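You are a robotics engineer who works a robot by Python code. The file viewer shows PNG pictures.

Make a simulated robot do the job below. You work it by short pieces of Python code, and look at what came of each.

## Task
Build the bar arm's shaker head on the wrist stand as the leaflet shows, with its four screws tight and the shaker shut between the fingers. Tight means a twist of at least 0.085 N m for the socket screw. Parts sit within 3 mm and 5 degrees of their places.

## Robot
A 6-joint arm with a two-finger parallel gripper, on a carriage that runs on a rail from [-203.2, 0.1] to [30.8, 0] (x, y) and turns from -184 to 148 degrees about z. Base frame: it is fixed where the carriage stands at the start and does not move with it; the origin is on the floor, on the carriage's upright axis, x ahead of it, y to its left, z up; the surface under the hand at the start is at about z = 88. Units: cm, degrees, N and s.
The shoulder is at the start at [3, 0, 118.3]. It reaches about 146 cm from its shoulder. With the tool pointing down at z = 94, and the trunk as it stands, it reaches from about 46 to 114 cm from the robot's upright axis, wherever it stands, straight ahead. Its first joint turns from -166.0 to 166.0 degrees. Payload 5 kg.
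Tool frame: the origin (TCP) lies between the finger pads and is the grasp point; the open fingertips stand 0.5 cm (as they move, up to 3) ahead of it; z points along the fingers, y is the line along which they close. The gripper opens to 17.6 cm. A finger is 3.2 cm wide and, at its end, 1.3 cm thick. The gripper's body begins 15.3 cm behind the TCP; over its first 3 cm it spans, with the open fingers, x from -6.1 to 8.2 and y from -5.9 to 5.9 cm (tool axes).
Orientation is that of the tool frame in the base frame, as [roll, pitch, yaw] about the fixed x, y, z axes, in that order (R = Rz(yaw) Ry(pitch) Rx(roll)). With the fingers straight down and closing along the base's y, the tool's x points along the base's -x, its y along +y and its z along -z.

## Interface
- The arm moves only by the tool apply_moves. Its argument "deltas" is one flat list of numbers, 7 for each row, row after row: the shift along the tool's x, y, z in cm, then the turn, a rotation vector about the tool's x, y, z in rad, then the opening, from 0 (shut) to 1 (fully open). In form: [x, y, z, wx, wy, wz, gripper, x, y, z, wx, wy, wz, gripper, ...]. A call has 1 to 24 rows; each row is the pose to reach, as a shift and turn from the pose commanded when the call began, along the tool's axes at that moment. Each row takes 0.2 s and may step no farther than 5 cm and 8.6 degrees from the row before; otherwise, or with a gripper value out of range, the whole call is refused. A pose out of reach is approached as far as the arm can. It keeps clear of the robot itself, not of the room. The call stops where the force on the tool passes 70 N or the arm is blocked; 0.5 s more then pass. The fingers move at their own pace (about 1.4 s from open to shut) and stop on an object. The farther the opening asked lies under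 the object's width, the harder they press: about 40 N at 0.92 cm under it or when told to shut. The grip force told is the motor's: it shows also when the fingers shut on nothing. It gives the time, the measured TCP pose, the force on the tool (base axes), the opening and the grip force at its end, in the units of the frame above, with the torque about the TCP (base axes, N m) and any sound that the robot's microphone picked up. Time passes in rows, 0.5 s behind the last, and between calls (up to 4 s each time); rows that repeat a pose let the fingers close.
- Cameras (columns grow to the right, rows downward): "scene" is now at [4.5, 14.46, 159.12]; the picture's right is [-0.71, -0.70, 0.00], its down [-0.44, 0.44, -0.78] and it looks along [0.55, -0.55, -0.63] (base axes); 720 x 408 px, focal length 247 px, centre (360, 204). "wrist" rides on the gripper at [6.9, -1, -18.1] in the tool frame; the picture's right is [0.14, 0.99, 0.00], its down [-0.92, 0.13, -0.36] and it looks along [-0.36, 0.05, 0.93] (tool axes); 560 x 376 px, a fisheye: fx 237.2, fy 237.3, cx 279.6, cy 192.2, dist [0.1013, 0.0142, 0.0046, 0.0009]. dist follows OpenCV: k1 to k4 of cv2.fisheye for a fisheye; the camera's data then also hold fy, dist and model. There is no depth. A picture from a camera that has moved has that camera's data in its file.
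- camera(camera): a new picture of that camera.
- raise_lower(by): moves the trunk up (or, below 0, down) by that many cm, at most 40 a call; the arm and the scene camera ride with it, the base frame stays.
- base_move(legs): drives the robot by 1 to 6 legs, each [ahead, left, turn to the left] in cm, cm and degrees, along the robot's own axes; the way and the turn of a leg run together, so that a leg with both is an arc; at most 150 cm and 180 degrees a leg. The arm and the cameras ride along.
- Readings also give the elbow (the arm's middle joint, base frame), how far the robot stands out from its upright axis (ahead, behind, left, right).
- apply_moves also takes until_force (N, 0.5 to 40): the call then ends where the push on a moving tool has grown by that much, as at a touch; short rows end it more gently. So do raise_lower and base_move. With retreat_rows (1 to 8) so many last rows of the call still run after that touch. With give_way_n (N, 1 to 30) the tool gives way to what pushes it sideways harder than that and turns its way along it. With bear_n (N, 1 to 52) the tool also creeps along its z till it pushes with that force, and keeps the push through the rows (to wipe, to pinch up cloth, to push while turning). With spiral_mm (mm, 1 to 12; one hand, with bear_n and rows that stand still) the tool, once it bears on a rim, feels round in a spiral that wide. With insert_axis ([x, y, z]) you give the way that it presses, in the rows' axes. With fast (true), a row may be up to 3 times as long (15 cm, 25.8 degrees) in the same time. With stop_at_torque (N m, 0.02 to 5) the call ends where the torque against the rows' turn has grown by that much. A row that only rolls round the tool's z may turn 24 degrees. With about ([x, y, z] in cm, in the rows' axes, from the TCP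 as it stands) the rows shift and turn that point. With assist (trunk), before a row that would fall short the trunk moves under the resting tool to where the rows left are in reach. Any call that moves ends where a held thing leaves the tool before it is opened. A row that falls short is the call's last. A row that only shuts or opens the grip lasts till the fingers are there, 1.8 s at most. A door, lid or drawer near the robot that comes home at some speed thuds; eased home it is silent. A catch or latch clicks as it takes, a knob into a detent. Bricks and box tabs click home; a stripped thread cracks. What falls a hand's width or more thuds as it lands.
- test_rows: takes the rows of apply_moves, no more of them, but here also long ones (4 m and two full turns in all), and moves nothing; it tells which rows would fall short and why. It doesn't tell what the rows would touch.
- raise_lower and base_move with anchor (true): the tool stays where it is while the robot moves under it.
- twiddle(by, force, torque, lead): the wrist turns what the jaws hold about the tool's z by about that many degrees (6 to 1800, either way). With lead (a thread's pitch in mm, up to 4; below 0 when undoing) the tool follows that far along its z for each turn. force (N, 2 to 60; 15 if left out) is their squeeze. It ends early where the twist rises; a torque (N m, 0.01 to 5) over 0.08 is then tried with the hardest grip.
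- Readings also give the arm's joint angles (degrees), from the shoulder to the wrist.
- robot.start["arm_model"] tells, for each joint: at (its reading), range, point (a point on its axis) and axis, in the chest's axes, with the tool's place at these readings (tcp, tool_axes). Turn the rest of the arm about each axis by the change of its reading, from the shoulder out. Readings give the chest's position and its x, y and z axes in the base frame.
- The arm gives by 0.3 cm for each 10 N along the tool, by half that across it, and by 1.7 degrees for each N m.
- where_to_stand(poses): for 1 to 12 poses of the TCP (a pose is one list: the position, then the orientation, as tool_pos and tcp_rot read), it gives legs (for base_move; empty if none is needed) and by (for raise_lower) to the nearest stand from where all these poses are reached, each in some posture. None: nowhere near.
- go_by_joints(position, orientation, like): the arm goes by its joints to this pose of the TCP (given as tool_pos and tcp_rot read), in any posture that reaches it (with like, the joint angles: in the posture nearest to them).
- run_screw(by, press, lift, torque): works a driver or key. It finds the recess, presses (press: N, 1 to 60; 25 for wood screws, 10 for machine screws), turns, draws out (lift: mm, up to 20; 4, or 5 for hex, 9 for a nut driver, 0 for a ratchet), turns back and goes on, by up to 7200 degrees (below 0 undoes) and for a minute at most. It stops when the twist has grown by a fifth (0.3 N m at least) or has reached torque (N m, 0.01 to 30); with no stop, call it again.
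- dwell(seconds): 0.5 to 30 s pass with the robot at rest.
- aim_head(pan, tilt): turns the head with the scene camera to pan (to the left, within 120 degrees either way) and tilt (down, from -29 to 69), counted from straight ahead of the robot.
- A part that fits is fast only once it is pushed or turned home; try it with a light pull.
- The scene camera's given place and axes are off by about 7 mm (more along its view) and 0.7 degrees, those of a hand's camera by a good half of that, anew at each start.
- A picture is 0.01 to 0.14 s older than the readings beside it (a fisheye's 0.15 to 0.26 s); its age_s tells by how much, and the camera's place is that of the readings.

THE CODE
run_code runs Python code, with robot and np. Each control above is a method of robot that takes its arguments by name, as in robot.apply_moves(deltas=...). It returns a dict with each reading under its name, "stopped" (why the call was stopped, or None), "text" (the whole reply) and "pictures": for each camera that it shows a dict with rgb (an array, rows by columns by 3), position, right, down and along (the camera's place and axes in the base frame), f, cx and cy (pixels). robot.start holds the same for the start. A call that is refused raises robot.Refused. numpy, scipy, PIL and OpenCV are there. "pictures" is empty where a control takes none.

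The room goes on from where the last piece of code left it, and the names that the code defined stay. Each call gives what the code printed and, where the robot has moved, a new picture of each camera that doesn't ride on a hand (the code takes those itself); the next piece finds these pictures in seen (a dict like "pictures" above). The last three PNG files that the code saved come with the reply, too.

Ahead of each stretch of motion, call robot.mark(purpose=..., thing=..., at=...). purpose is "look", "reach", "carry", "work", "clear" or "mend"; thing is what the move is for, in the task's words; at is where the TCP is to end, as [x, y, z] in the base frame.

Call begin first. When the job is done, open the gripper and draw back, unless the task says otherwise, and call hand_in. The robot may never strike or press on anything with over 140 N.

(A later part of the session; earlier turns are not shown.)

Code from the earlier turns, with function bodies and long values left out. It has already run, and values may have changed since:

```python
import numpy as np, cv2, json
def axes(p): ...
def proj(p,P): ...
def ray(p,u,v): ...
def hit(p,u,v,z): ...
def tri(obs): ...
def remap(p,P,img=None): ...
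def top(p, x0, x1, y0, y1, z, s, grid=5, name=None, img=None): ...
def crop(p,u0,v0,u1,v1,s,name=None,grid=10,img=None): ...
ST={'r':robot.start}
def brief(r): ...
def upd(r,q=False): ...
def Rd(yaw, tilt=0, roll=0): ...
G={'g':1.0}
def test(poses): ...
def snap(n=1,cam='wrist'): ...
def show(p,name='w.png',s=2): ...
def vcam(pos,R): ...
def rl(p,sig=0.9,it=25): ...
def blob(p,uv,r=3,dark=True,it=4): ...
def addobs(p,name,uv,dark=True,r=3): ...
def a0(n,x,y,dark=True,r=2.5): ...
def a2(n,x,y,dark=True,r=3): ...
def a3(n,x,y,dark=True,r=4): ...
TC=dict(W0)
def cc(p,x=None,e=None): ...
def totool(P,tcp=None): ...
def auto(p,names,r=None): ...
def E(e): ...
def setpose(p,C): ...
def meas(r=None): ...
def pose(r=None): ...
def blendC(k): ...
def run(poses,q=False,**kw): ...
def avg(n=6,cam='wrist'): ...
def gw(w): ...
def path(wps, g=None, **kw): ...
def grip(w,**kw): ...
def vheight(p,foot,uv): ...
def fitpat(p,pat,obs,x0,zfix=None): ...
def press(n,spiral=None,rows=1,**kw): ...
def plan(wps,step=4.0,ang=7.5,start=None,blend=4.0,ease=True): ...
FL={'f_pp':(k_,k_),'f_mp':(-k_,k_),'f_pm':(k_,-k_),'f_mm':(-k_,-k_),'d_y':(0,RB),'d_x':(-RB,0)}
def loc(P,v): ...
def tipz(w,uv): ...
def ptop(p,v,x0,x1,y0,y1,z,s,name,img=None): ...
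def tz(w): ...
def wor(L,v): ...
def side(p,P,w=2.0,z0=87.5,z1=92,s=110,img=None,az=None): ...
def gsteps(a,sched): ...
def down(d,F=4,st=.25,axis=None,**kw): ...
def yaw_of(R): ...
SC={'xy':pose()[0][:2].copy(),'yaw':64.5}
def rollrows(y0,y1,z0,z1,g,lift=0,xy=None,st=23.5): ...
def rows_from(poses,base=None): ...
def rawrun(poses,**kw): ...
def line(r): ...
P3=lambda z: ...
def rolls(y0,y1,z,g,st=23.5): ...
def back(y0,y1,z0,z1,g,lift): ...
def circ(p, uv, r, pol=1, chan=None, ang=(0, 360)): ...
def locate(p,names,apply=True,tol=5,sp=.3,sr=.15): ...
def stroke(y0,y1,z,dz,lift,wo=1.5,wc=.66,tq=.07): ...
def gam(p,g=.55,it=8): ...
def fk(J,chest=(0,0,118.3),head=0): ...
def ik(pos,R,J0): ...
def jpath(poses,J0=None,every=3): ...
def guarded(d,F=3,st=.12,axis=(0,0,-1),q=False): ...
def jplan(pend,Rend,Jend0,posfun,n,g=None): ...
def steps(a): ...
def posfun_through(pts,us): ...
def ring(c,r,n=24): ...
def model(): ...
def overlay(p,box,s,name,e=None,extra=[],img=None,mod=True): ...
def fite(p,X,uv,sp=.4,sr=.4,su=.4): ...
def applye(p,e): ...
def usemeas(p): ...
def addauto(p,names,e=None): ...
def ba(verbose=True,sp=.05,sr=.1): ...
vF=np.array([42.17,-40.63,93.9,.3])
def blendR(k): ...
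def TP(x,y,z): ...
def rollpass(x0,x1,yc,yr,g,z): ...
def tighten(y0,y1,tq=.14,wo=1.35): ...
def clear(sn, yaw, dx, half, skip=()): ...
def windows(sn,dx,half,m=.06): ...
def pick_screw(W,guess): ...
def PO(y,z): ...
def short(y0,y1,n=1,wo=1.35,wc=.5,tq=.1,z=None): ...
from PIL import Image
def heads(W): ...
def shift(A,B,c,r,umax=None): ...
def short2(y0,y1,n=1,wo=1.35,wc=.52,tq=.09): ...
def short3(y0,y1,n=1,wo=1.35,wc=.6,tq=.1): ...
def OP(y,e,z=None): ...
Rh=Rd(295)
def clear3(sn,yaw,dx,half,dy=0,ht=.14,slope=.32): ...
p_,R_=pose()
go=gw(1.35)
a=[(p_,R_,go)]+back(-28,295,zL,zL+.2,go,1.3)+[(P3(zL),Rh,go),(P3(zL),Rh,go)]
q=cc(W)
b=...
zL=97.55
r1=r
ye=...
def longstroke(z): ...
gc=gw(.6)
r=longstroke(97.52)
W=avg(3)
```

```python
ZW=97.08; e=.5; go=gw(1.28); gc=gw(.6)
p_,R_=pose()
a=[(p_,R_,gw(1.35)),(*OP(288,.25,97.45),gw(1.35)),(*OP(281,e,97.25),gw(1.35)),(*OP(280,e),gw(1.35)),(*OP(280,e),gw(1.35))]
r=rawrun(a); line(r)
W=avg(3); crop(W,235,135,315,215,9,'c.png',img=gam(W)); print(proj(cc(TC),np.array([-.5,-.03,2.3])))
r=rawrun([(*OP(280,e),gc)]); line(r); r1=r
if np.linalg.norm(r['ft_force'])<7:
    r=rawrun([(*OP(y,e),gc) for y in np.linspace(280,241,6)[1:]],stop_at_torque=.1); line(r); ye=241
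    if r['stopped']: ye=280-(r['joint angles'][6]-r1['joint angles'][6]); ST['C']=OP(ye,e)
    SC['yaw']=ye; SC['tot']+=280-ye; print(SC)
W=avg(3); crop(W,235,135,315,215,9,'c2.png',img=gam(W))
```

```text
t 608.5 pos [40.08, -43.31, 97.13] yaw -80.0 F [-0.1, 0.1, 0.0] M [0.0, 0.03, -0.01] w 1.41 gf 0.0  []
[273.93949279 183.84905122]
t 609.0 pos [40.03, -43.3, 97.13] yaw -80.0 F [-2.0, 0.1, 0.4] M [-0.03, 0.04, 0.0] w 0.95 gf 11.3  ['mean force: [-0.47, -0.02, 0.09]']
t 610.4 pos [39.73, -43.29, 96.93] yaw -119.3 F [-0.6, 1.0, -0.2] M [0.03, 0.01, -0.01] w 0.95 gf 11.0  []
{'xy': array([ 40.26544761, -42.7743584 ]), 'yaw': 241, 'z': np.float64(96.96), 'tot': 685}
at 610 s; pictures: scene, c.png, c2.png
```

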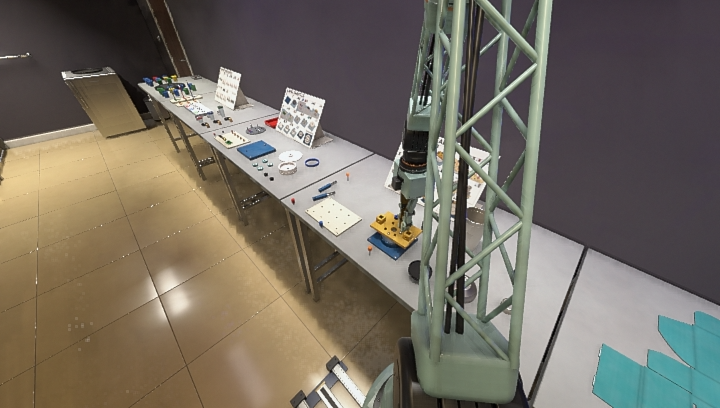

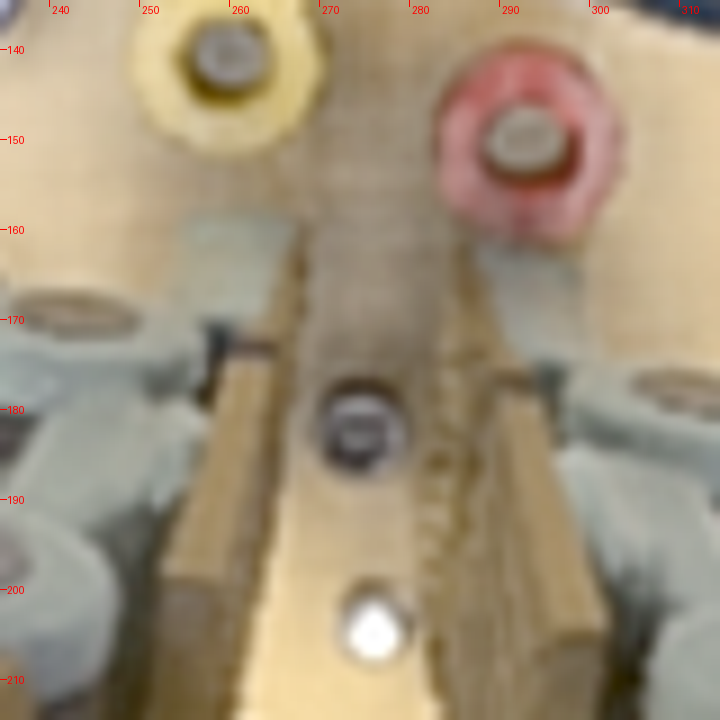

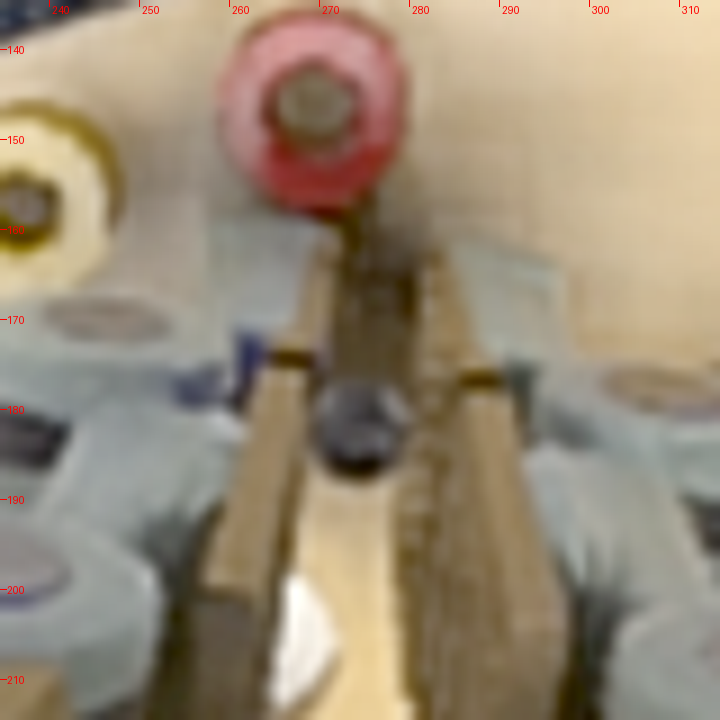

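```python
ABOUT={'ok':True}
def arc(seq,e,**kw):
    # seq: (yaw,g) rows, turning about the screw's axis
    y0=SC['yaw']; d=[]
    for y,g_ in seq: d+=[0,0,0,0,0,float(np.radians(y0-y)),float(g_)]
    r=upd(robot.apply_moves(deltas=d,about=[-e,0,0],**kw),q=True); G['g']=float(seq[-1][1]); SC['yaw']=seq[-1][0]; ST['C']=OP(seq[-1][0],e); return r
def ys_(y0,y1):
    st=23.5 if ABOUT['ok'] else 8.4; n=int(np.ceil(abs(y1-y0)/st)); return list(np.linspace(y0,y1,n+1)[1:])
def short4(y0,y1,n,tq=.085):
    bad=0
    for i in range(n):
        y=SC['yaw']
        try: r1=arc([(y,go)]+[(v,go) for v in ys_(y,y0-1)]+[(y0,go),(y0,gc)],e)
        except robot.Refused as ex:
            print(ex); ABOUT['ok']=False; r1=arc([(y,go)]+[(v,go) for v in ys_(y,y0-1)]+[(y0,go),(y0,gc)],e)
        r=arc([(v,gc) for v in ys_(y0,y1)],e,stop_at_torque=tq); ye=y1
        if r['stopped']: ye=y0-(r['joint angles'][6]-r1['joint angles'][6]); ST['C']=OP(ye,e); SC['yaw']=ye
        SC['tot']+=y0-ye
        print(round(SC['tot']),'t',r['time'],'w',r1['width'],r['width'],'gf',r1['gripper_force'],'F',r1['ft_force'],r['ft_force'],'M',r['moment'],r['tool_pos'],'STOP at %.0f'%ye if r['stopped'] else '')
        bad=bad+1 if abs(r['width']-r1['width'])>.04 else 0
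        if bad>1 or r['stopped'] or r1['stopped'] or r['width']<.7 or np.linalg.norm(r['ft_force'])>12 or np.linalg.norm(r['moment'])>.5: break
    return r
r=short4(280,240,4)
```

```text
725 t 613.0 w 0.95 0.95 gf 12.9 F [0.1, 0.3, 0.5] [-1.1, 0.6, 0.1] M [0.04, 0.05, 0.07] [39.68, -43.25, 97.05] 
760 t 615.9 w 1.03 1.03 gf 12.5 F [-1.9, -0.2, -0.8] [-0.2, -0.1, 0.0] M [-0.04, 0.02, -0.02] [39.72, -43.24, 96.94] STOP at 245
at 616 s; pictures: scene
```

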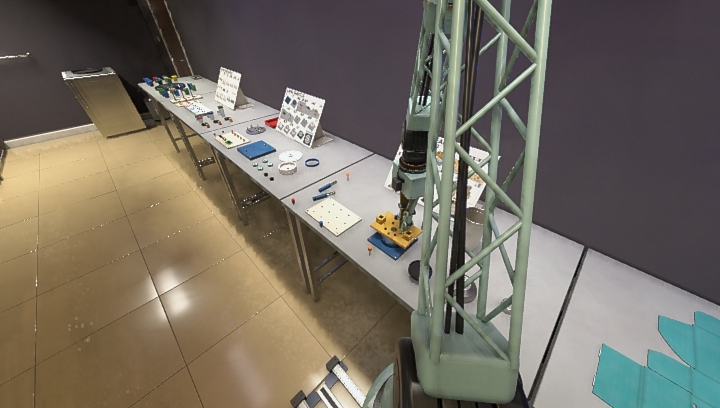

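```python
r=short4(280,243,8,tq=.11)
```

```text
797 t 618.6 w 0.96 0.96 gf 25.3 F [1.7, 0.1, 1.0] [-2.1, 0.2, -0.5] M [-0.02, 0.05, 0.02] [39.64, -43.27, 97.04] 
834 t 621.6 w 1.01 0.95 gf 24.9 F [0.4, -0.5, -0.3] [0.2, -3.1, -0.4] M [-0.06, -0.04, 0.03] [39.67, -43.24, 97.07] 
871 t 624.2 w 0.95 0.85 gf 12.4 F [-0.7, 0.1, 0.2] [0.7, -0.5, 0.6] M [-0.03, 0.0, -0.01] [39.72, -43.24, 97.1]
at 624 s; pictures: scene
```

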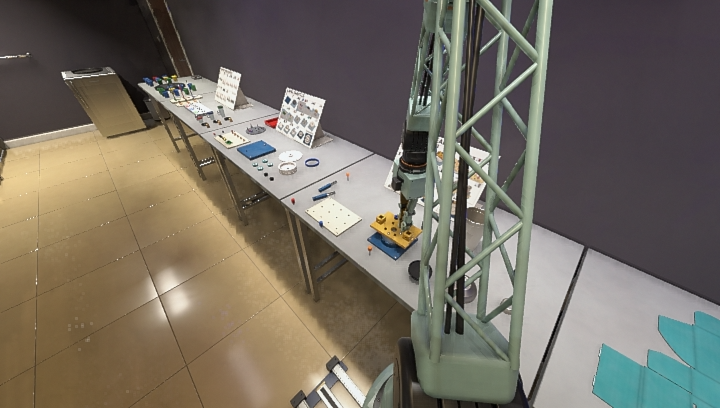

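```python
ZW=96.99
def short4(y0,y1,n,tq=.11):
    hist=[]
    for i in range(n):
        y=SC['yaw']; p_,R_=pose()
        if abs(p_[2]-ZW)>1e-3: r1=rawrun([(p_,R_,go)]+[(*OP(v,e),go) for v in np.linspace(y,y0,6)[1:]]+[(*OP(y0,e),gc)]); SC['yaw']=y0
        else: r1=arc([(y,go)]+[(v,go) for v in ys_(y,y0-1)]+[(y0,go),(y0,gc)],e)
        r=arc([(v,gc) for v in ys_(y0,y1)],e,stop_at_torque=tq); ye=y1
        if r['stopped']: ye=y0-(r['joint angles'][6]-r1['joint angles'][6]); ST['C']=OP(ye,e); SC['yaw']=ye
        SC['tot']+=y0-ye
        print(round(SC['tot']),'t',r['time'],'w',r1['width'],r['width'],'gf',r1['gripper_force'],'F',r1['ft_force'],r['ft_force'],'M',r['moment'],r['tool_pos'],'STOP at %.0f'%ye if r['stopped'] else '')
        hist.append((r1['width'],r['width']))
        same=len(hist)>1 and abs(hist[-1][0]-hist[-2][0])<.04 and all(abs(a-b)>.035 for a,b in hist[-2:])
        if same or r['stopped'] or r1['stopped'] or r['width']<.7 or np.linalg.norm(r['ft_force'])>12 or np.linalg.norm(r['moment'])>.5: break
    return r
r=short4(280,243,12)
```

```text
908 t 627.4 w 0.97 0.97 gf 10.1 F [1.3, 0.1, 0.4] [-0.7, 0.5, 0.6] M [0.07, 0.02, 0.04] [39.64, -43.29, 96.79] 
945 t 630.1 w 0.97 0.97 gf 14.1 F [2.3, -0.5, 0.6] [-2.2, -0.9, -0.8] M [-0.05, 0.13, 0.04] [39.63, -43.33, 96.95] 
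982 t 632.8 w 0.97 0.97 gf 11.0 F [0.5, 0.7, 0.9] [-0.3, 0.4, 2.3] M [0.02, 0.05, 0.03] [39.79, -43.31, 96.85] 
1013 t 635.5 w 0.99 0.98 gf 12.6 F [0.7, 0.3, 0.0] [-0.5, -1.3, 0.7] M [-0.01, 0.0, 0.04] [39.66, -43.32, 96.79] STOP at 249
at 636 s; pictures: scene
```

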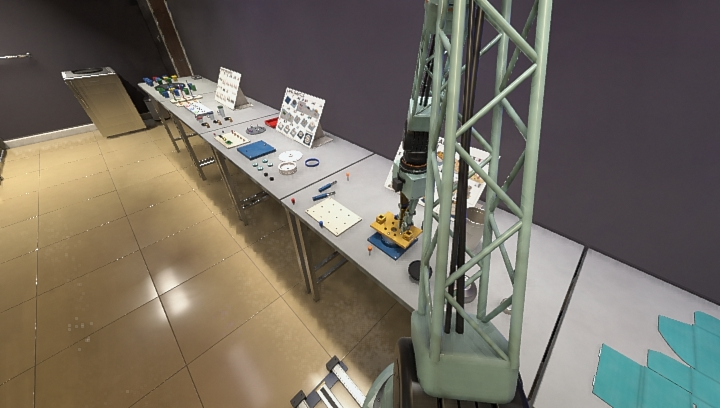

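```python
ZW=97.05; go=gw(1.38)
def short5(y0,y1,n,tq=.11):
    hist=[]
    for i in range(n):
        y=SC['yaw']; p_,R_=pose()
        m=max(4,int(np.ceil((y0-y)/8.3))); vs=np.linspace(y,y0,m+1)[1:]; lf=[.6]+[.75]*(m-2)+[.4]
        r1=rawrun([(p_,R_,go)]+[(*OP(v,e,ZW+l),go) for v,l in zip(vs,lf)]+[(*OP(y0,e),go),(*OP(y0,e),go),(*OP(y0,e),gc)]); SC['yaw']=y0
        r=arc([(v,gc) for v in ys_(y0,y1)],e,stop_at_torque=tq); ye=y1
        if r['stopped']: ye=y0-(r['joint angles'][6]-r1['joint angles'][6]); ST['C']=OP(ye,e); SC['yaw']=ye
        SC['tot']+=y0-ye
        print(round(SC['tot']),'t',r['time'],'w',r1['width'],r['width'],'gf',r1['gripper_force'],'F',r1['ft_force'],r['ft_force'],'M',r['moment'],r1['tool_pos'][2],r['tool_pos'],'STOP at %.0f'%ye if r['stopped'] else '')
        hist.append((r1['width'],r['width']))
        same=len(hist)>1 and abs(hist[-1][0]-hist[-2][0])<.04 and all(abs(a-b)>.035 for a,b in hist[-2:])
        if same or r['stopped'] or r1['stopped'] or r['width']<.7 or np.linalg.norm(r['ft_force'])>12 or np.linalg.norm(r['moment'])>.5: break
    return r
r=short5(280,243,5)
```

```text
1046 t 639.0 w 0.98 0.98 gf 11.0 F [-0.5, -0.4, -0.6] [0.0, 0.5, 0.2] M [-0.01, 0.04, 0.01] 97.02 [39.65, -43.36, 97.0] STOP at 247
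at 639 s; pictures: scene
```

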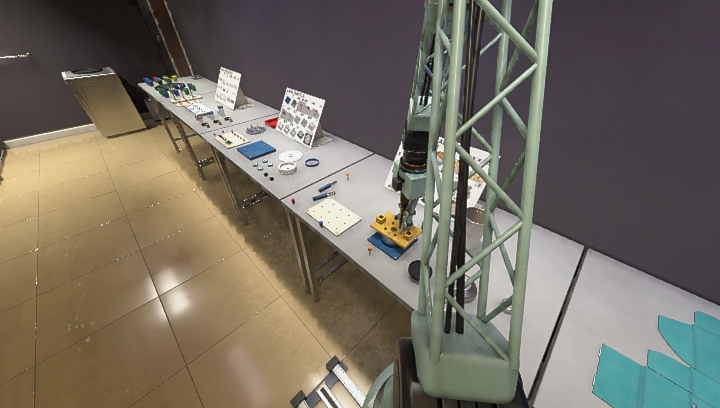

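```python
y=SC['yaw']; p_,R_=pose(); y0=280
m=4; vs=np.linspace(y,y0,m+1)[1:]; lf=[.6,.75,.75,.4]
r1=rawrun([(p_,R_,go)]+[(*OP(v,e,ZW+l),go) for v,l in zip(vs,lf)]+[(*OP(y0,e),go),(*OP(y0,e),go)]); SC['yaw']=y0; line(r1)
Wa=avg(6); crop(Wa,235,135,315,215,9,'c.png',img=gam(Wa))
r=rawrun([(*OP(y0,e),gc)]); line(r)
for v in (272,264,256,249,243):
    r=arc([(v,gc)],e); print(v,np.round(Rd(v).T@r['ft_force'],1),end=' '); line(r)
    if abs(r['moment'][2])>.13: break
SC['tot']+=280-v
Wb=avg(6); crop(Wb,235,135,315,215,9,'c2.png',img=gam(Wb))
```

```text
t 640.8 pos [40.06, -43.35, 96.92] yaw -82.9 F [0.0, -0.3, -0.7] M [0.01, -0.04, -0.02] w 1.38 gf 0.1  []
t 641.4 pos [40.06, -43.35, 96.94] yaw -83.0 F [-0.3, -0.1, -0.1] M [-0.02, -0.02, 0.01] w 0.97 gf 11.8  ['mean force: [0.19, 0.15, 0.12]']
272 [0.1 0.4 0.1] t 642.0 pos [39.99, -43.44, 97.0] yaw -91.2 F [-0.4, -0.1, -0.1] M [-0.05, 0.03, -0.01] w 0.97 gf 11.6  []
264 [-2.1 -0.9 -0.3] t 642.6 pos [39.84, -43.41, 96.79] yaw -99.2 F [1.1, 2.0, 0.3] M [0.06, -0.01, 0.0] w 0.97 gf 11.3  []
256 [0.1 0.9 0.3] t 643.2 pos [39.72, -43.28, 96.84] yaw -107.4 F [-0.9, 0.1, -0.3] M [0.0, 0.03, 0.0] w 0.97 gf 11.3  []
249 [0.2 2.  0.1] t 643.8 pos [39.75, -43.3, 96.85] yaw -114.0 F [-1.9, 0.5, -0.1] M [0.04, 0.11, 0.06] w 0.97 gf 11.1  []
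243 [ 1.  -1.5  0.3] t 644.3 pos [39.7, -43.28, 96.85] yaw -120.1 F [0.9, -1.6, -0.3] M [-0.02, 0.02, 0.01] w 0.97 gf 10.8  []
at 644 s; pictures: scene, c.png, c2.png
```

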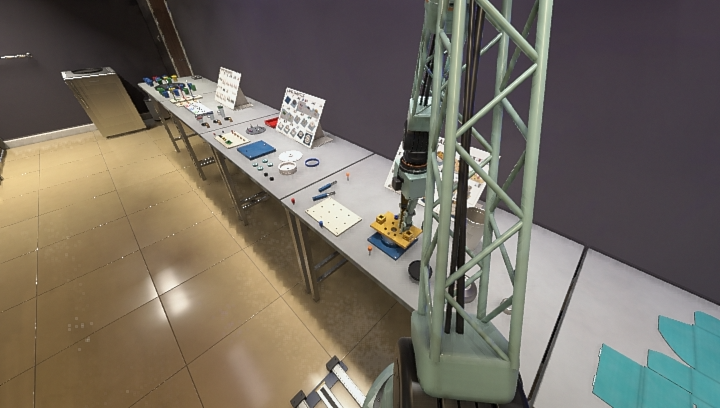

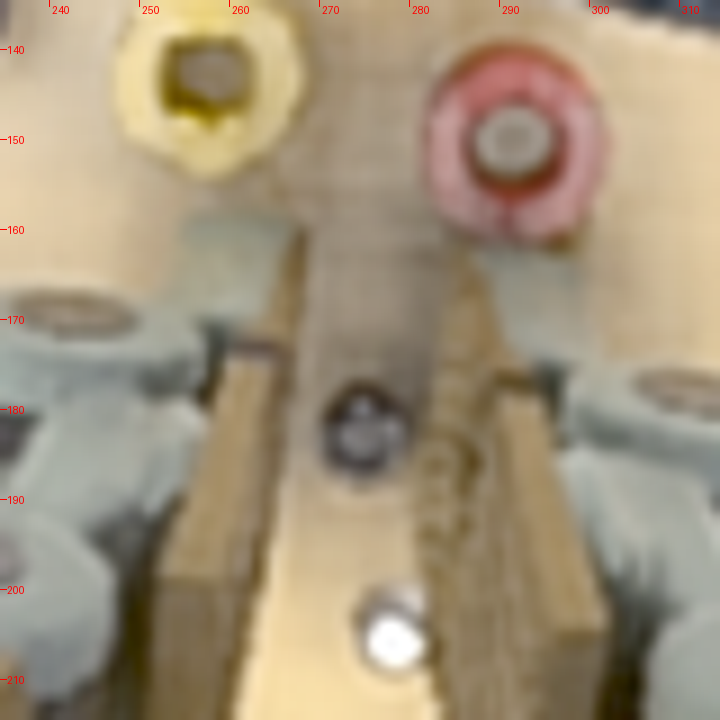

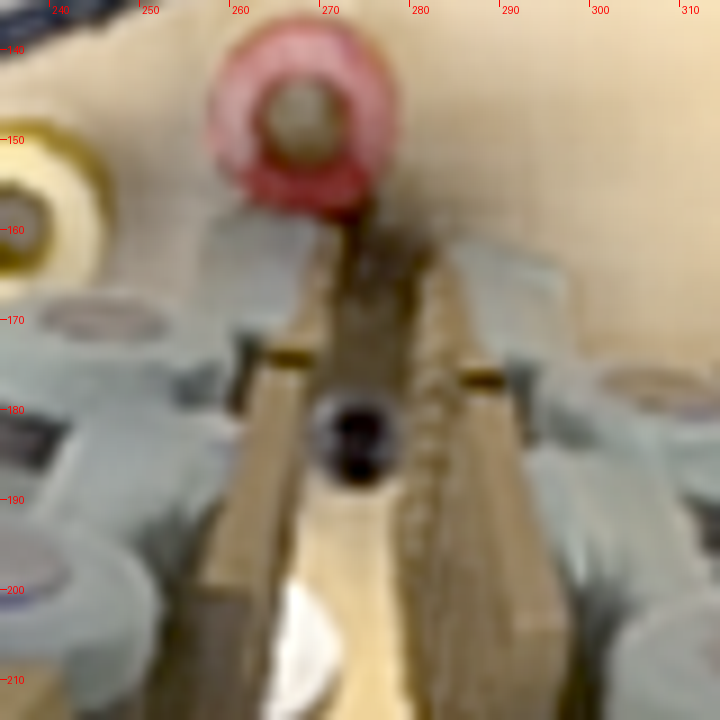

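```python
SC['yaw']=240; ST['C']=OP(240,e); ZW=97.1
def short5(y0,y1,n,tq=.11):
    hist=[]
    for i in range(n):
        y=SC['yaw']; p_,R_=pose()
        m=max(4,int(np.ceil((y0-y)/8.5))); vs=np.linspace(y,y0,m+1)[1:]; lf=[.6]+[.75]*(m-3)+[.6,.2]
        r1=rawrun([(p_,R_,go)]+[(*OP(v,e,ZW+l),go) for v,l in zip(vs,lf)]+[(*OP(y0,e),go),(*OP(y0,e),gc)]); SC['yaw']=y0
        r=arc([(v,gc) for v in ys_(y0,y1)],e,stop_at_torque=tq); ye=y1
        if r['stopped']: ye=r['tcp_rot'][2]%360; ST['C']=OP(ye,e); SC['yaw']=ye
        SC['tot']+=y0-ye
        print(round(SC['tot']),'t',r['time'],'w',r1['width'],r['width'],'gf',r1['gripper_force'],'F',r1['ft_force'],r['ft_force'],'M',r['moment'],r1['tool_pos'][2],r['tool_pos'],r['tcp_rot'][2]%360,r['stopped'] or '')
        hist.append((r1['width'],r['width']))
        same=len(hist)>1 and abs(hist[-1][0]-hist[-2][0])<.04 and all(abs(a-b)>.035 for a,b in hist[-2:])
        if same or r['stopped'] or r1['stopped'] or r['width']<.7 or np.linalg.norm(r['ft_force'])>12 or np.linalg.norm(r['moment'])>.5: break
    return r
r=short5(280,244,8)
```

```text
1118 t 647.6 w 0.83 0.83 gf 8.9 F [0.9, 0.5, 1.4] [-1.4, 0.8, 3.6] M [0.08, 0.02, 0.0] 96.95 [39.69, -43.31, 97.06] 243.6 
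1154 t 651.3 w 0.97 0.97 gf 24.8 F [-0.2, 0.4, -0.9] [1.1, -0.6, -0.5] M [-0.02, 0.04, 0.01] 97.07 [39.73, -43.32, 96.91] 243.4 
1190 t 654.6 w 0.97 0.86 gf 12.7 F [-0.8, -0.1, 0.1] [-0.4, 0.5, 3.4] M [0.04, 0.03, -0.03] 97.04 [39.67, -43.31, 97.05] 243.9 
1226 t 657.8 w 1.0 0.92 gf 10.6 F [-0.3, -0.5, 0.9] [-3.2, -1.8, 0.7] M [-0.04, 0.08, -0.02] 97.08 [39.65, -43.27, 97.04] 243.6
at 658 s; pictures: scene
```

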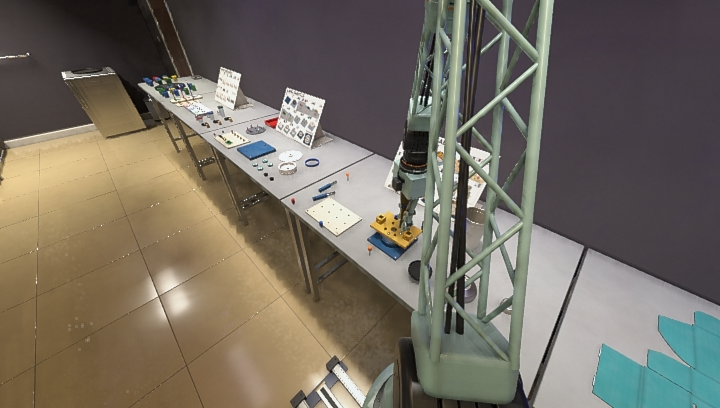

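```python
ZW=97.02
r=short5(280,244,8)
```

```text
1262 t 661.1 w 0.92 0.82 gf 13.5 F [-0.2, 0.3, 0.2] [3.6, 1.6, 3.7] M [0.22, -0.05, 0.01] 96.83 [39.79, -43.26, 96.88] 243.3 
1298 t 665.4 w 0.95 0.95 gf 24.8 F [0.9, -0.7, 3.2] [1.9, -2.3, 0.2] M [-0.08, -0.02, 0.02] 97.06 [39.81, -43.26, 96.82] 243.7 
1334 t 668.9 w 0.95 0.83 gf 13.7 F [1.0, -0.7, -0.2] [1.0, 1.9, 3.3] M [0.03, -0.06, -0.02] 96.96 [39.75, -43.27, 96.98] 243.7 
1369 t 673.1 w 0.97 0.97 gf 24.8 F [0.6, 0.0, -0.4] [0.2, 0.3, 0.2] M [-0.04, 0.05, -0.01] 96.91 [39.79, -43.35, 96.78] 245.8 stopped in row 2: the torque grew by the amount asked; the commanded pose is now the measured one
at 673 s; pictures: scene
```

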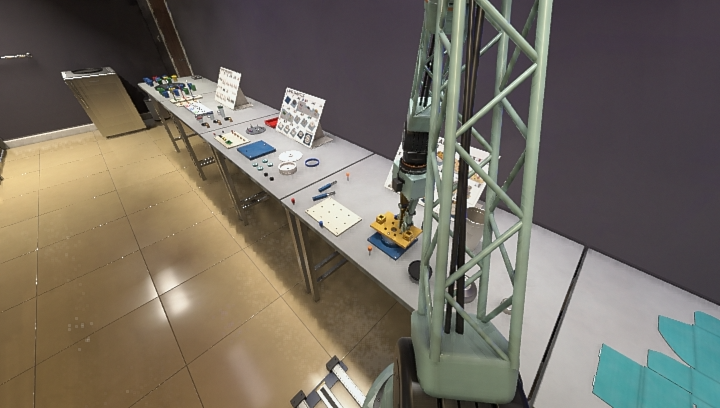

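```python
def goback(y0):
    y=SC['yaw']; p_,R_=pose()
    m=max(4,int(np.ceil((y0-y)/8.5))); vs=np.linspace(y,y0,m+1)[1:]; lf=[.6]+[.75]*(m-3)+[.6,.2]
    r1=rawrun([(p_,R_,go)]+[(*OP(v,e,ZW+l),go) for v,l in zip(vs,lf)]+[(*OP(y0,e),go),(*OP(y0,e),go)]); SC['yaw']=y0; line(r1); return r1
ZW=97.06
r1=goback(280)
Wa=avg(6); crop(Wa,235,135,315,215,9,'c.png',img=gam(Wa))
q=cc(Wa)
for n,L,uv,rr in [('dowel',(-3.12,0,.5),(276.5,205),3),('yel',(0,-5.52,1.05),(259.5,141),4.6),('red',(-3,-5.52,1.05),(293,150.6),4.6),('scr',(*FL['f_mm'],.3),(274.4,182.2),5.2)]:
    b=circ(Wa,uv,rr,0); X=wor(L,vF); print(n,b,np.round(hit(q,*b[0],X[2])-X,2))
print(hit(cc(TC),*b[0],2.7))
```

```text
t 675.1 pos [40.0, -43.39, 96.85] yaw -79.9 F [0.4, -0.2, 0.8] M [0.0, 0.03, 0.02] w 1.36 gf 0.0  []
dowel (array([275.80784407, 206.51536725]), np.float64(2.511541130153152)) [0.36 0.15 0.  ]
yel (array([258.43164501, 142.21781195]), np.float64(5.396726930122202)) [0.5  0.13 0.  ]
red (array([292.20420627, 151.98759944]), np.float64(6.022279624142127)) [0.49 0.08 0.  ]
scr (array([273.35726651, 183.7723021 ]), np.float64(4.0704719086946985)) [0.33 0.28 0.  ]
[-0.64026922 -0.07639723  2.7       ]
at 675 s; pictures: scene, c.png
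```

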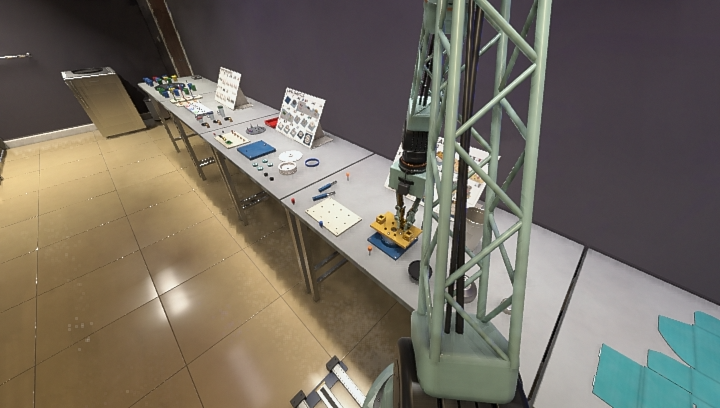

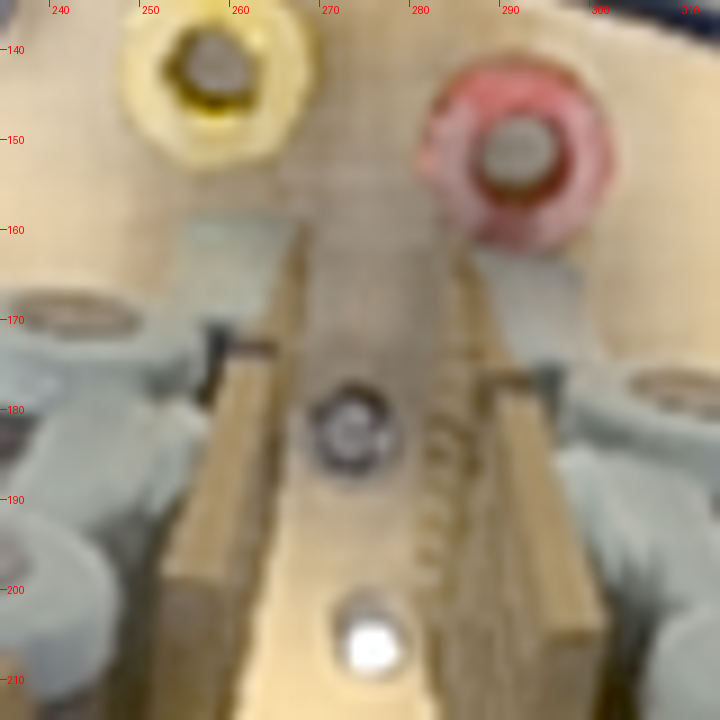

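```python
P_=[proj(q,wor(L,vF)+[.42,.1,0]) for L in [(-3.12,0,.5),(0,-5.52,1.05),(-3,-5.52,1.05),(*FL['f_mm'],.53)]]; print(np.round(P_,1))
SC['xy']=SC['xy']+(Rd(280)@[-.02,-.06,0])[:2]; ZW=97.1
robot.mark(purpose="work",thing="socket screw",at=[39.8,-43.3,96.9])
r1=rawrun([(*OP(280,e),go),(*OP(280,e),0)]); line(r1)
r=arc([(v,0) for v in np.linspace(280,244,10)[1:]],e,stop_at_torque=.14); line(r); ye=244
if r['stopped']: ye=r['tcp_rot'][2]%360; ST['C']=OP(ye,e); SC['yaw']=ye
SC['tot']+=280-ye; print(ye)
```

```text
[[275.3 205.9]
 [259.4 142.2]
 [292.9 152.5]
 [272.9 182.5]]
t 676.4 pos [39.99, -43.38, 96.81] yaw -79.9 F [-0.8, 2.1, -0.3] M [0.03, -0.03, -0.02] w 0.97 gf 39.8  []
t 678.7 pos [39.62, -43.35, 96.82] yaw -116.1 F [-2.4, 3.8, 0.1] M [0.31, 0.11, 0.04] w 0.97 gf 39.5  []
244
at 679 s; pictures: scene
```

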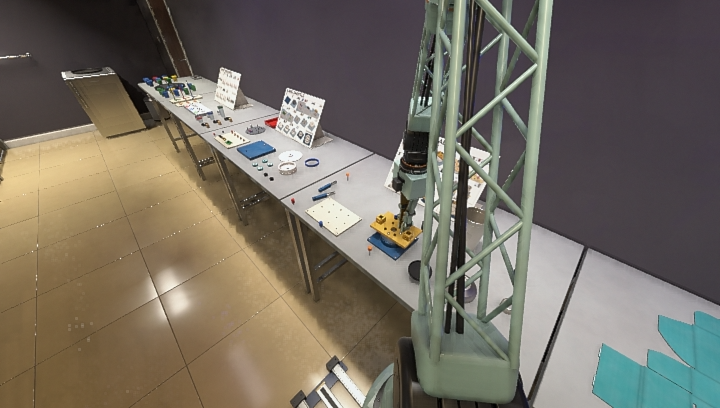

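```python
ZW=97.17
def firm(n,y0=280,y1=244,tq=.14):
    for i in range(n):
        y=SC['yaw']; p_,R_=pose()
        m=max(4,int(np.ceil((y0-y)/8.5))); vs=np.linspace(y,y0,m+1)[1:]; lf=[.6]+[.75]*(m-3)+[.6,.2]
        r1=rawrun([(p_,R_,go)]+[(*OP(v,e,ZW+l),go) for v,l in zip(vs,lf)]+[(*OP(y0,e),go),(*OP(y0,e),0)]); SC['yaw']=y0
        r=arc([(v,0) for v in np.linspace(y0,y1,7)[1:]],e,stop_at_torque=tq); ye=y1
        if r['stopped']: ye=r['tcp_rot'][2]%360; ST['C']=OP(ye,e); SC['yaw']=ye
        SC['tot']+=y0-ye
        print(round(SC['tot']),'t',r['time'],'w',r1['width'],r['width'],'gf',r1['gripper_force'],'F',r1['ft_force'],r['ft_force'],'M',r['moment'],r1['tool_pos'][2],r['tool_pos'],r['tcp_rot'][2]%360,r['stopped'] or '')
        if r['stopped'] or r1['stopped'] or r['width']<.7 or np.linalg.norm(r['ft_force'])>12 or r['moment'][2]>.09: break
    return r
r=firm(5)
```

```text
1441 t 683.8 w 0.82 0.82 gf 39.9 F [0.4, 0.0, 0.6] [-0.6, 1.0, -0.1] M [0.29, -0.31, 0.03] 97.02 [39.66, -43.29, 97.04] 244.2 
1477 t 688.9 w 0.96 0.87 gf 39.9 F [0.0, -0.5, 3.8] [-3.5, 0.0, 3.7] M [0.01, 0.11, 0.04] 97.07 [39.71, -43.26, 97.07] 244.0 
1513 t 693.3 w 0.96 0.96 gf 40.3 F [0.4, 0.3, -0.3] [3.2, 4.1, 1.1] M [0.12, -0.07, 0.02] 96.85 [39.74, -43.25, 96.9] 244.2 
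1549 t 698.2 w 0.81 0.81 gf 39.5 F [-1.9, -1.3, -0.1] [-0.7, -0.2, 0.2] M [0.22, -0.11, 0.03] 97.11 [39.76, -43.23, 96.92] 244.0 
1585 t 702.6 w 0.99 0.86 gf 39.5 F [-0.7, -0.4, 0.4] [-2.4, -1.9, 0.5] M [0.22, -0.04, 0.04] 97.09 [39.69, -43.16, 96.9] 244.1
at 703 s; pictures: scene
```

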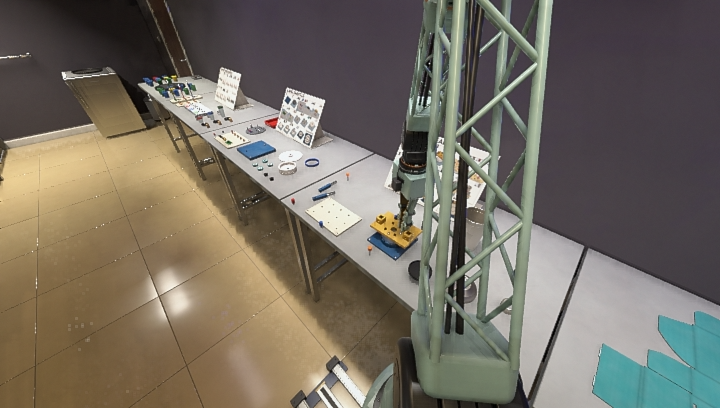

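```python
ZW=97.13
r=firm(6)
```

```text
1621 t 707.4 w 0.93 0.93 gf 39.8 F [-1.8, 0.4, -0.5] [1.1, 0.8, -0.4] M [0.3, -0.02, -0.01] 97.03 [39.81, -43.25, 96.98] 244.4 
1657 t 711.8 w 0.93 0.9 gf 40.1 F [0.4, 0.7, 0.4] [-2.0, 0.7, -0.2] M [-0.02, 0.01, 0.03] 96.92 [39.72, -43.19, 97.01] 244.0 
1693 t 716.1 w 0.97 0.87 gf 39.9 F [-1.4, 0.6, 0.0] [-0.4, 1.1, -0.2] M [0.02, -0.23, 0.02] 96.99 [39.78, -43.22, 96.94] 244.1 
1729 t 720.3 w 0.94 0.94 gf 39.1 F [-3.2, -0.8, 0.4] [2.3, 3.1, 0.3] M [0.1, -0.07, 0.02] 97.12 [39.72, -43.2, 97.1] 244.0 
1765 t 725.2 w 0.85 0.85 gf 39.4 F [-1.4, -0.6, -0.3] [2.0, 4.4, -0.5] M [0.83, -0.52, 0.01] 96.99 [39.72, -43.31, 96.97] 244.3 
1824 t 728.3 w 1.37 0.87 gf 0.1 F [0.1, -2.9, 2.6] [-0.6, 0.4, -0.5] M [0.06, -0.06, -0.03] 96.99 [39.52, -43.23, 96.98] 220.6 stopped in row 5: the torque grew by the amount asked; the commanded pose is now the measured one
at 728 s; pictures: scene
```

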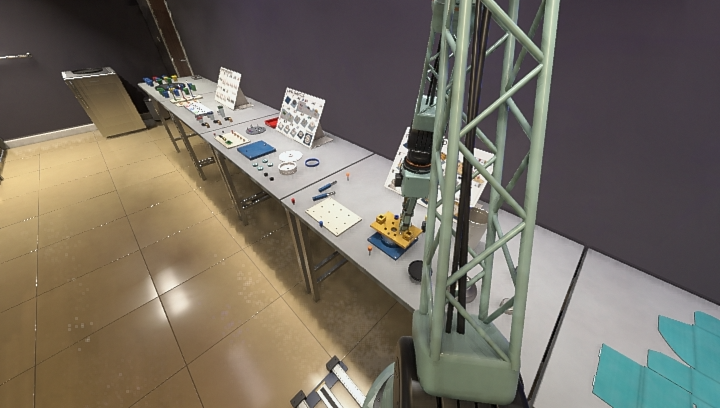

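```python
print(r['text'])
Wa=avg(6); crop(Wa,225,125,325,225,8,'c.png',img=gam(Wa)); Image.fromarray(Wa['rgb']).resize((1120,752),Image.BICUBIC).save('w.png')
```

```text
time: 728.3
tool_pos: [39.52, -43.23, 96.98]
tcp_rot: [179.6, 3.1, -139.4]
ft_force: [-0.6, 0.4, -0.5]
moment: [0.06, -0.06, -0.03]
width: 0.87
gripper_force: 40.0
joint angles: [51.5, 29.5, 0.0, 129.7, 8.3, 21.6, -99.9]
elbow: [25.12, -28.17, 172.51]
joints allow a turn about the tool's z of: [270.0, -70.0]
trunk travel left (down, up): [-15.0, 20.0]
robot x, y, heading: [-0.06, -0.11, -0.1]
stands out: [53.8, 226.2, 35.3, 51.4]
chest position: [0.08, -0.04, 118.25]
chest axes: [[1.0, 0.0001, 0.0001], [-0.0001, 1.0, -0.0001], [-0.0001, 0.0001, 1.0]]
head pan, tilt: [-45.2, 38.7]
stopped in row 5: the torque grew by the amount asked; the commanded pose is now the measured one
at 728 s; pictures: c.png, w.png
```

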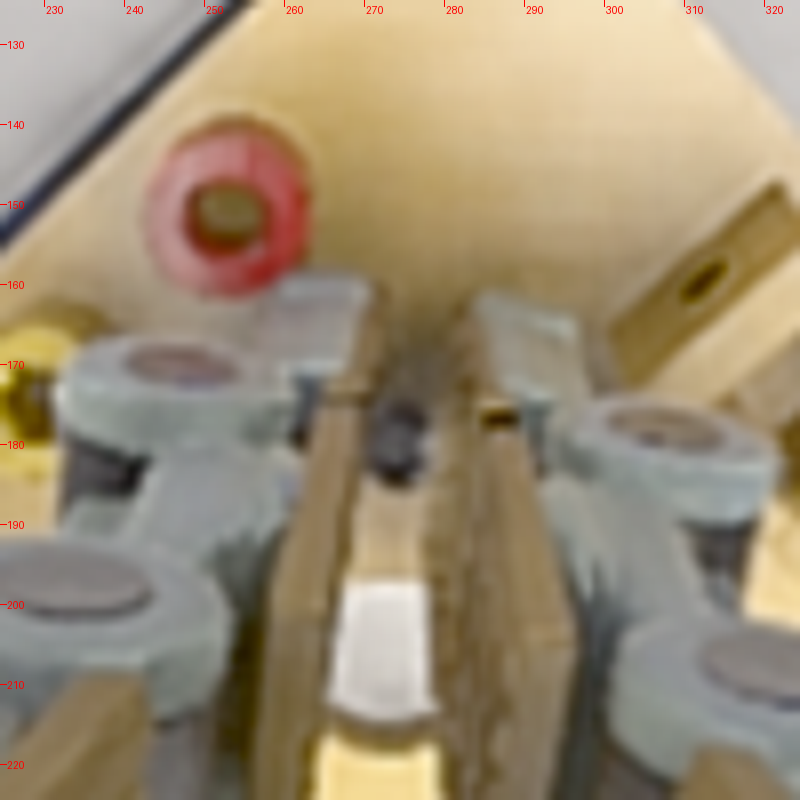

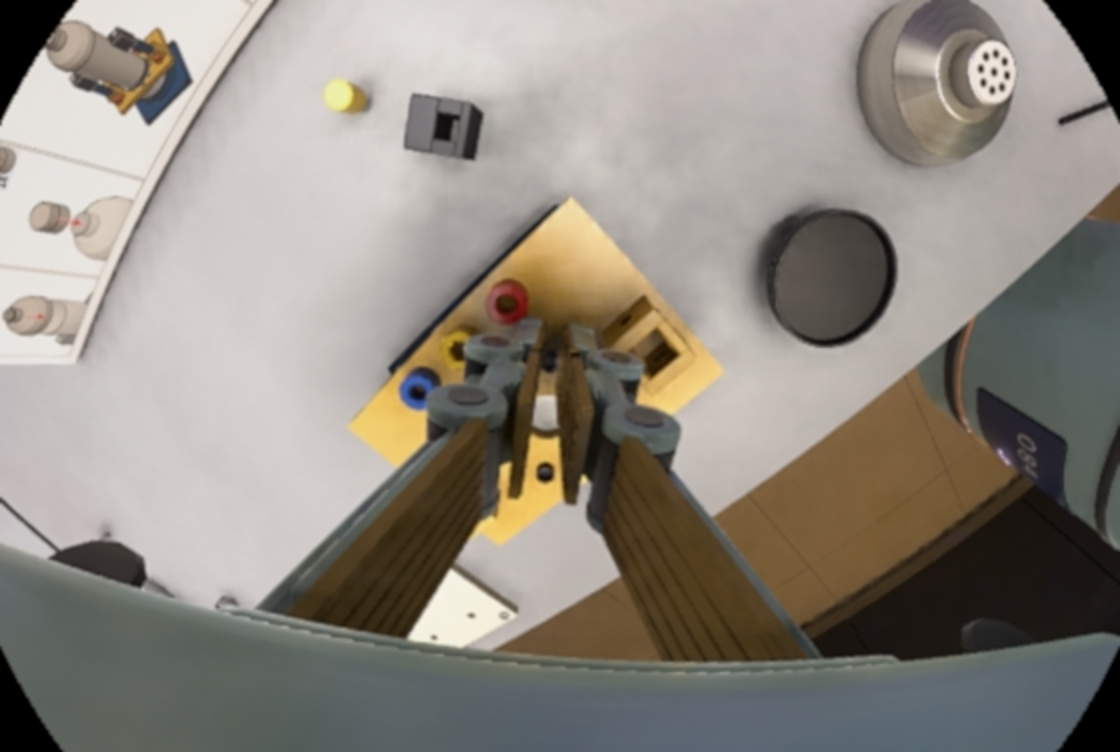

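```python
robot.mark(purpose="mend",thing="socket screw",at=[40.0,-43.3,97.0])
mp,mR=meas(); ST['C']=(mp+[.3,.08,.15],mR); p_,R_=pose()
a=[(p_+[0,0,.15],R_,gw(1.25)),(p_+[0,0,.9],Rd(223,-1),gw(1.25))]+[(*OP(v,e,ZW+.9),gw(1.25)) for v in np.arange(230,279,8)]+[(*OP(280,e,ZW+.7),gw(1.25)),(*OP(280,e,ZW+.65),gw(1.25))]
r=run(a); SC['yaw']=280
Wa=avg(6); crop(Wa,225,125,325,225,8,'c.png',img=gam(Wa))
q=cc(Wa)
for n,L,rr in [('dowel',(-3.12,0,.5),3),('yel',(0,-5.52,1.05),4.6),('red',(-3,-5.52,1.05),4.6),('scr',(*FL['f_mm'],.3),5.2)]:
    X=wor(L,vF); b=circ(Wa,proj(q,X+[.4,.1,0]),rr,0); print(n,b,np.round(hit(q,*b[0],X[2])-X,2))
```

```text
t 730.8 pos [40.15, -43.17, 97.58] rot [179.9, -0.3, -80.3] F [-0.5, 0.0, 0.1] M [0.02, 0.01, 0.01] w 1.22 gf 0.1 J [49.2, 28.9, 0.0, 129.4, -0.5, 21.5, -148.6] stop: None
  > joints allow a turn about the tool's z of: [320.0, -20.0]
   M-C [-0.26  0.07 -0.2 ] [-0.31  0.05 -0.3 ]
dowel (array([277.39665265, 202.6256457 ]), np.float64(2.615382483153087)) [0.29 0.05 0.  ]
yel (array([261.00014832, 139.91612484]), np.float64(4.979633426575517)) [0.42 0.03 0.  ]
red (array([293.82265596, 149.45658954]), np.float64(5.656432357433984)) [ 0.4  -0.02  0.  ]
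scr (array([275.64504434, 179.51061189]), np.float64(3.920694600679894)) [0.24 0.08 0.  ]
at 731 s; pictures: scene, c.png
```

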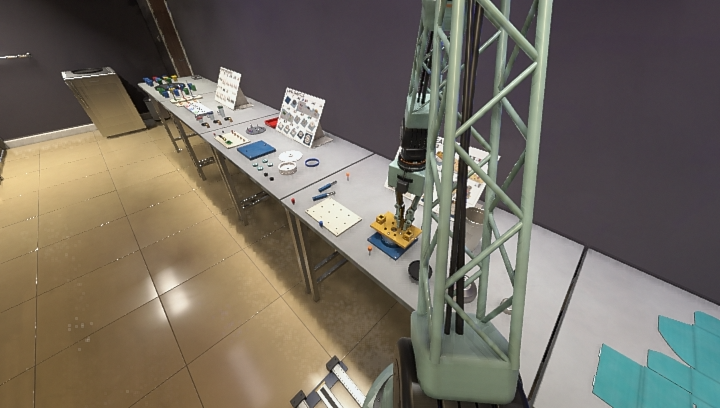

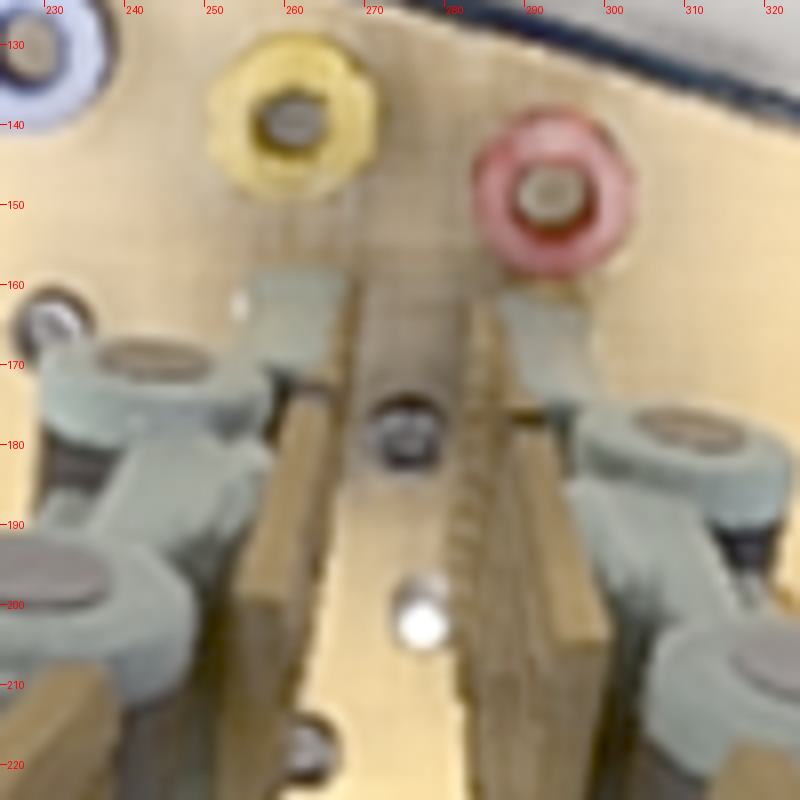

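```python
o=hit(cc(TC),275.4,178.9,3.15); print(o)
p_,R_=pose(); SC['xy']=(p_+R_@[o[0],o[1]+.03,0])[:2]; print(SC)
robot.mark(purpose="work",thing="socket screw",at=[39.8,-43.3,96.9])
ZW=97.13; go=gw(1.38)
def firm(n,y0=280,y1=244,tq=.11,wc=.45,first=False):
    for i in range(n):
        y=SC['yaw']; p_,R_=pose()
        m=max(4,int(np.ceil((y0-y)/8.5))); vs=np.linspace(y,y0,m+1)[1:]; lf=[.6]+[.75]*(m-3)+[.6,.2]
        a=[(*OP(y0,e,ZW+.5),gw(1.6)),(*OP(y0,e,ZW+.15),gw(1.6))] if first and i==0 else [(p_,R_,go)]+[(*OP(v,e,ZW+l),go) for v,l in zip(vs,lf)]
        if first and i==0: a=[(*OP(y0,e,ZW+.5),G['g']),(*OP(y0,e,ZW+.15),G['g']),(*OP(y0,e),G['g'])]
        else: a+=[(*OP(y0,e),go)]
        r1=rawrun(a+[(*OP(y0,e),gw(wc))])
        if r1['stopped']: print(r1['text']); return r1
        SC['yaw']=y0
        r=arc([(v,gw(wc)) for v in np.linspace(y0,y1,5)[1:]],e,stop_at_torque=tq); ye=y1
        if r['stopped']: ye=r['tcp_rot'][2]%360; ST['C']=OP(ye,e); SC['yaw']=ye
        SC['tot']+=y0-ye
        print(round(SC['tot']),'t',r['time'],'w',r1['width'],r['width'],'gf',r1['gripper_force'],'F',r1['ft_force'],r['ft_force'],'M',r['moment'],r1['tool_pos'][2],r['tool_pos'],r['tcp_rot'],r['stopped'] or '')
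        if r['stopped'] or r['width']<.7 or np.linalg.norm(r['ft_force'])>12 or r['moment'][2]>.075: break
    return r
r=firm(5,first=True)
```

```text
[-0.29350041  0.06542796  3.15      ]
{'xy': array([ 40.2629432 , -42.96417665]), 'yaw': 280, 'z': np.float64(96.96), 'tot': 1824.1000000000001}
1828 t 733.1 w 0.86 0.86 gf 29.0 F [-0.5, 0.0, 0.3] [-0.5, -0.9, 1.0] M [0.04, -0.01, 0.04] 96.94 [40.06, -43.38, 96.95] [179.8, -0.2, -83.6] stopped in row 2: the torque grew by the amount asked; the commanded pose is now the measured one
at 733 s; pictures: scene
```

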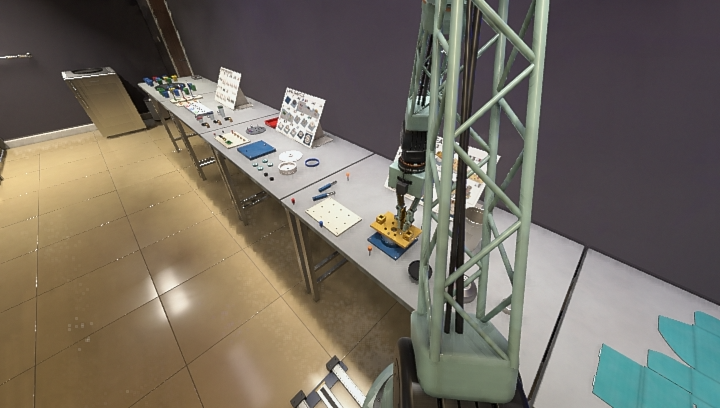

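```python
y=SC['yaw']; r=arc([(v,G['g']) for v in np.arange(y-1.5,y-16,-1.5)],e,stop_at_torque=.11); line(r); print(r['tcp_rot'])
if r['stopped']: ye=r['tcp_rot'][2]%360; ST['C']=OP(ye,e); SC['yaw']=ye
print(y-SC['yaw'])
```

```text
t 734.2 pos [39.97, -43.47, 96.87] yaw -85.9 F [-1.1, 0.6, -0.2] M [-0.08, 0.03, 0.03] w 0.89 gf 28.8 stopped in row 3: the torque grew by the amount asked; the commanded pose is now the measured one []
[179.9, -0.2, -85.9]
2.2999999999999545
at 734 s; pictures: scene
```

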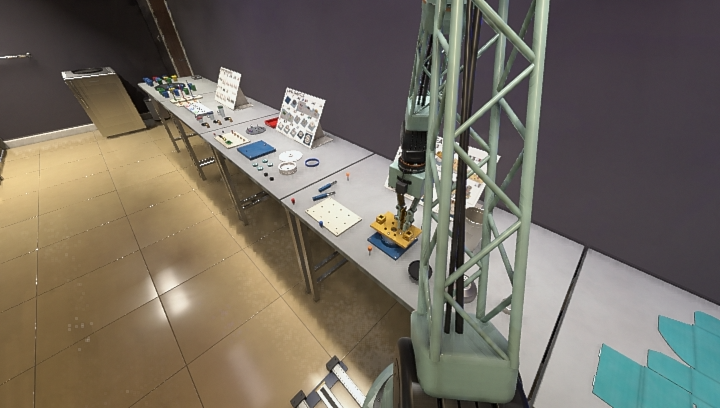

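```python
robot.mark(purpose="clear",thing="socket screw",at=[39.9,-44.5,101])
p_,R_=pose()
r=rawrun([(p_,R_,gw(1.3))]); line(r)
robot.mark(purpose="reach",thing="yellow plug",at=[39,-59.3,92.8])
a=path([(p_+[0,0,2.5],R_),(p_+[0,-2,4.5],Rd(274)),((39.6,-56.5,100.5),Rd(274))],blend=2)
a=gsteps(a,[(3,3.2)])
r=run(a)
W52=avg(6); Image.fromarray(W52['rgb']).resize((1120,752),Image.BICUBIC).save('w.png')
```

```text
t 734.8 pos [39.97, -43.47, 96.88] yaw -85.8 F [-0.2, -0.1, -0.6] M [0.01, 0.01, 0.01] w 1.28 gf 0.1  ['mean force: [-0.2, 0.14, 0.14]']
t 736.4 pos [39.35, -56.63, 100.49] rot [-180.0, -0.2, -85.9] F [0.3, 0.5, -0.2] M [-0.02, 0.0, 0.04] w 3.15 gf 0.0 J [57.2, 31.9, 0.0, 115.8, -0.3, 32.2, -151.1] stop: None
  > joints allow a turn about the tool's z of: [320.0, -20.0]
   M-C [-0.25 -0.13 -0.01] [-0.2  -0.01  0.1 ]
at 736 s; pictures: scene, w.png
```

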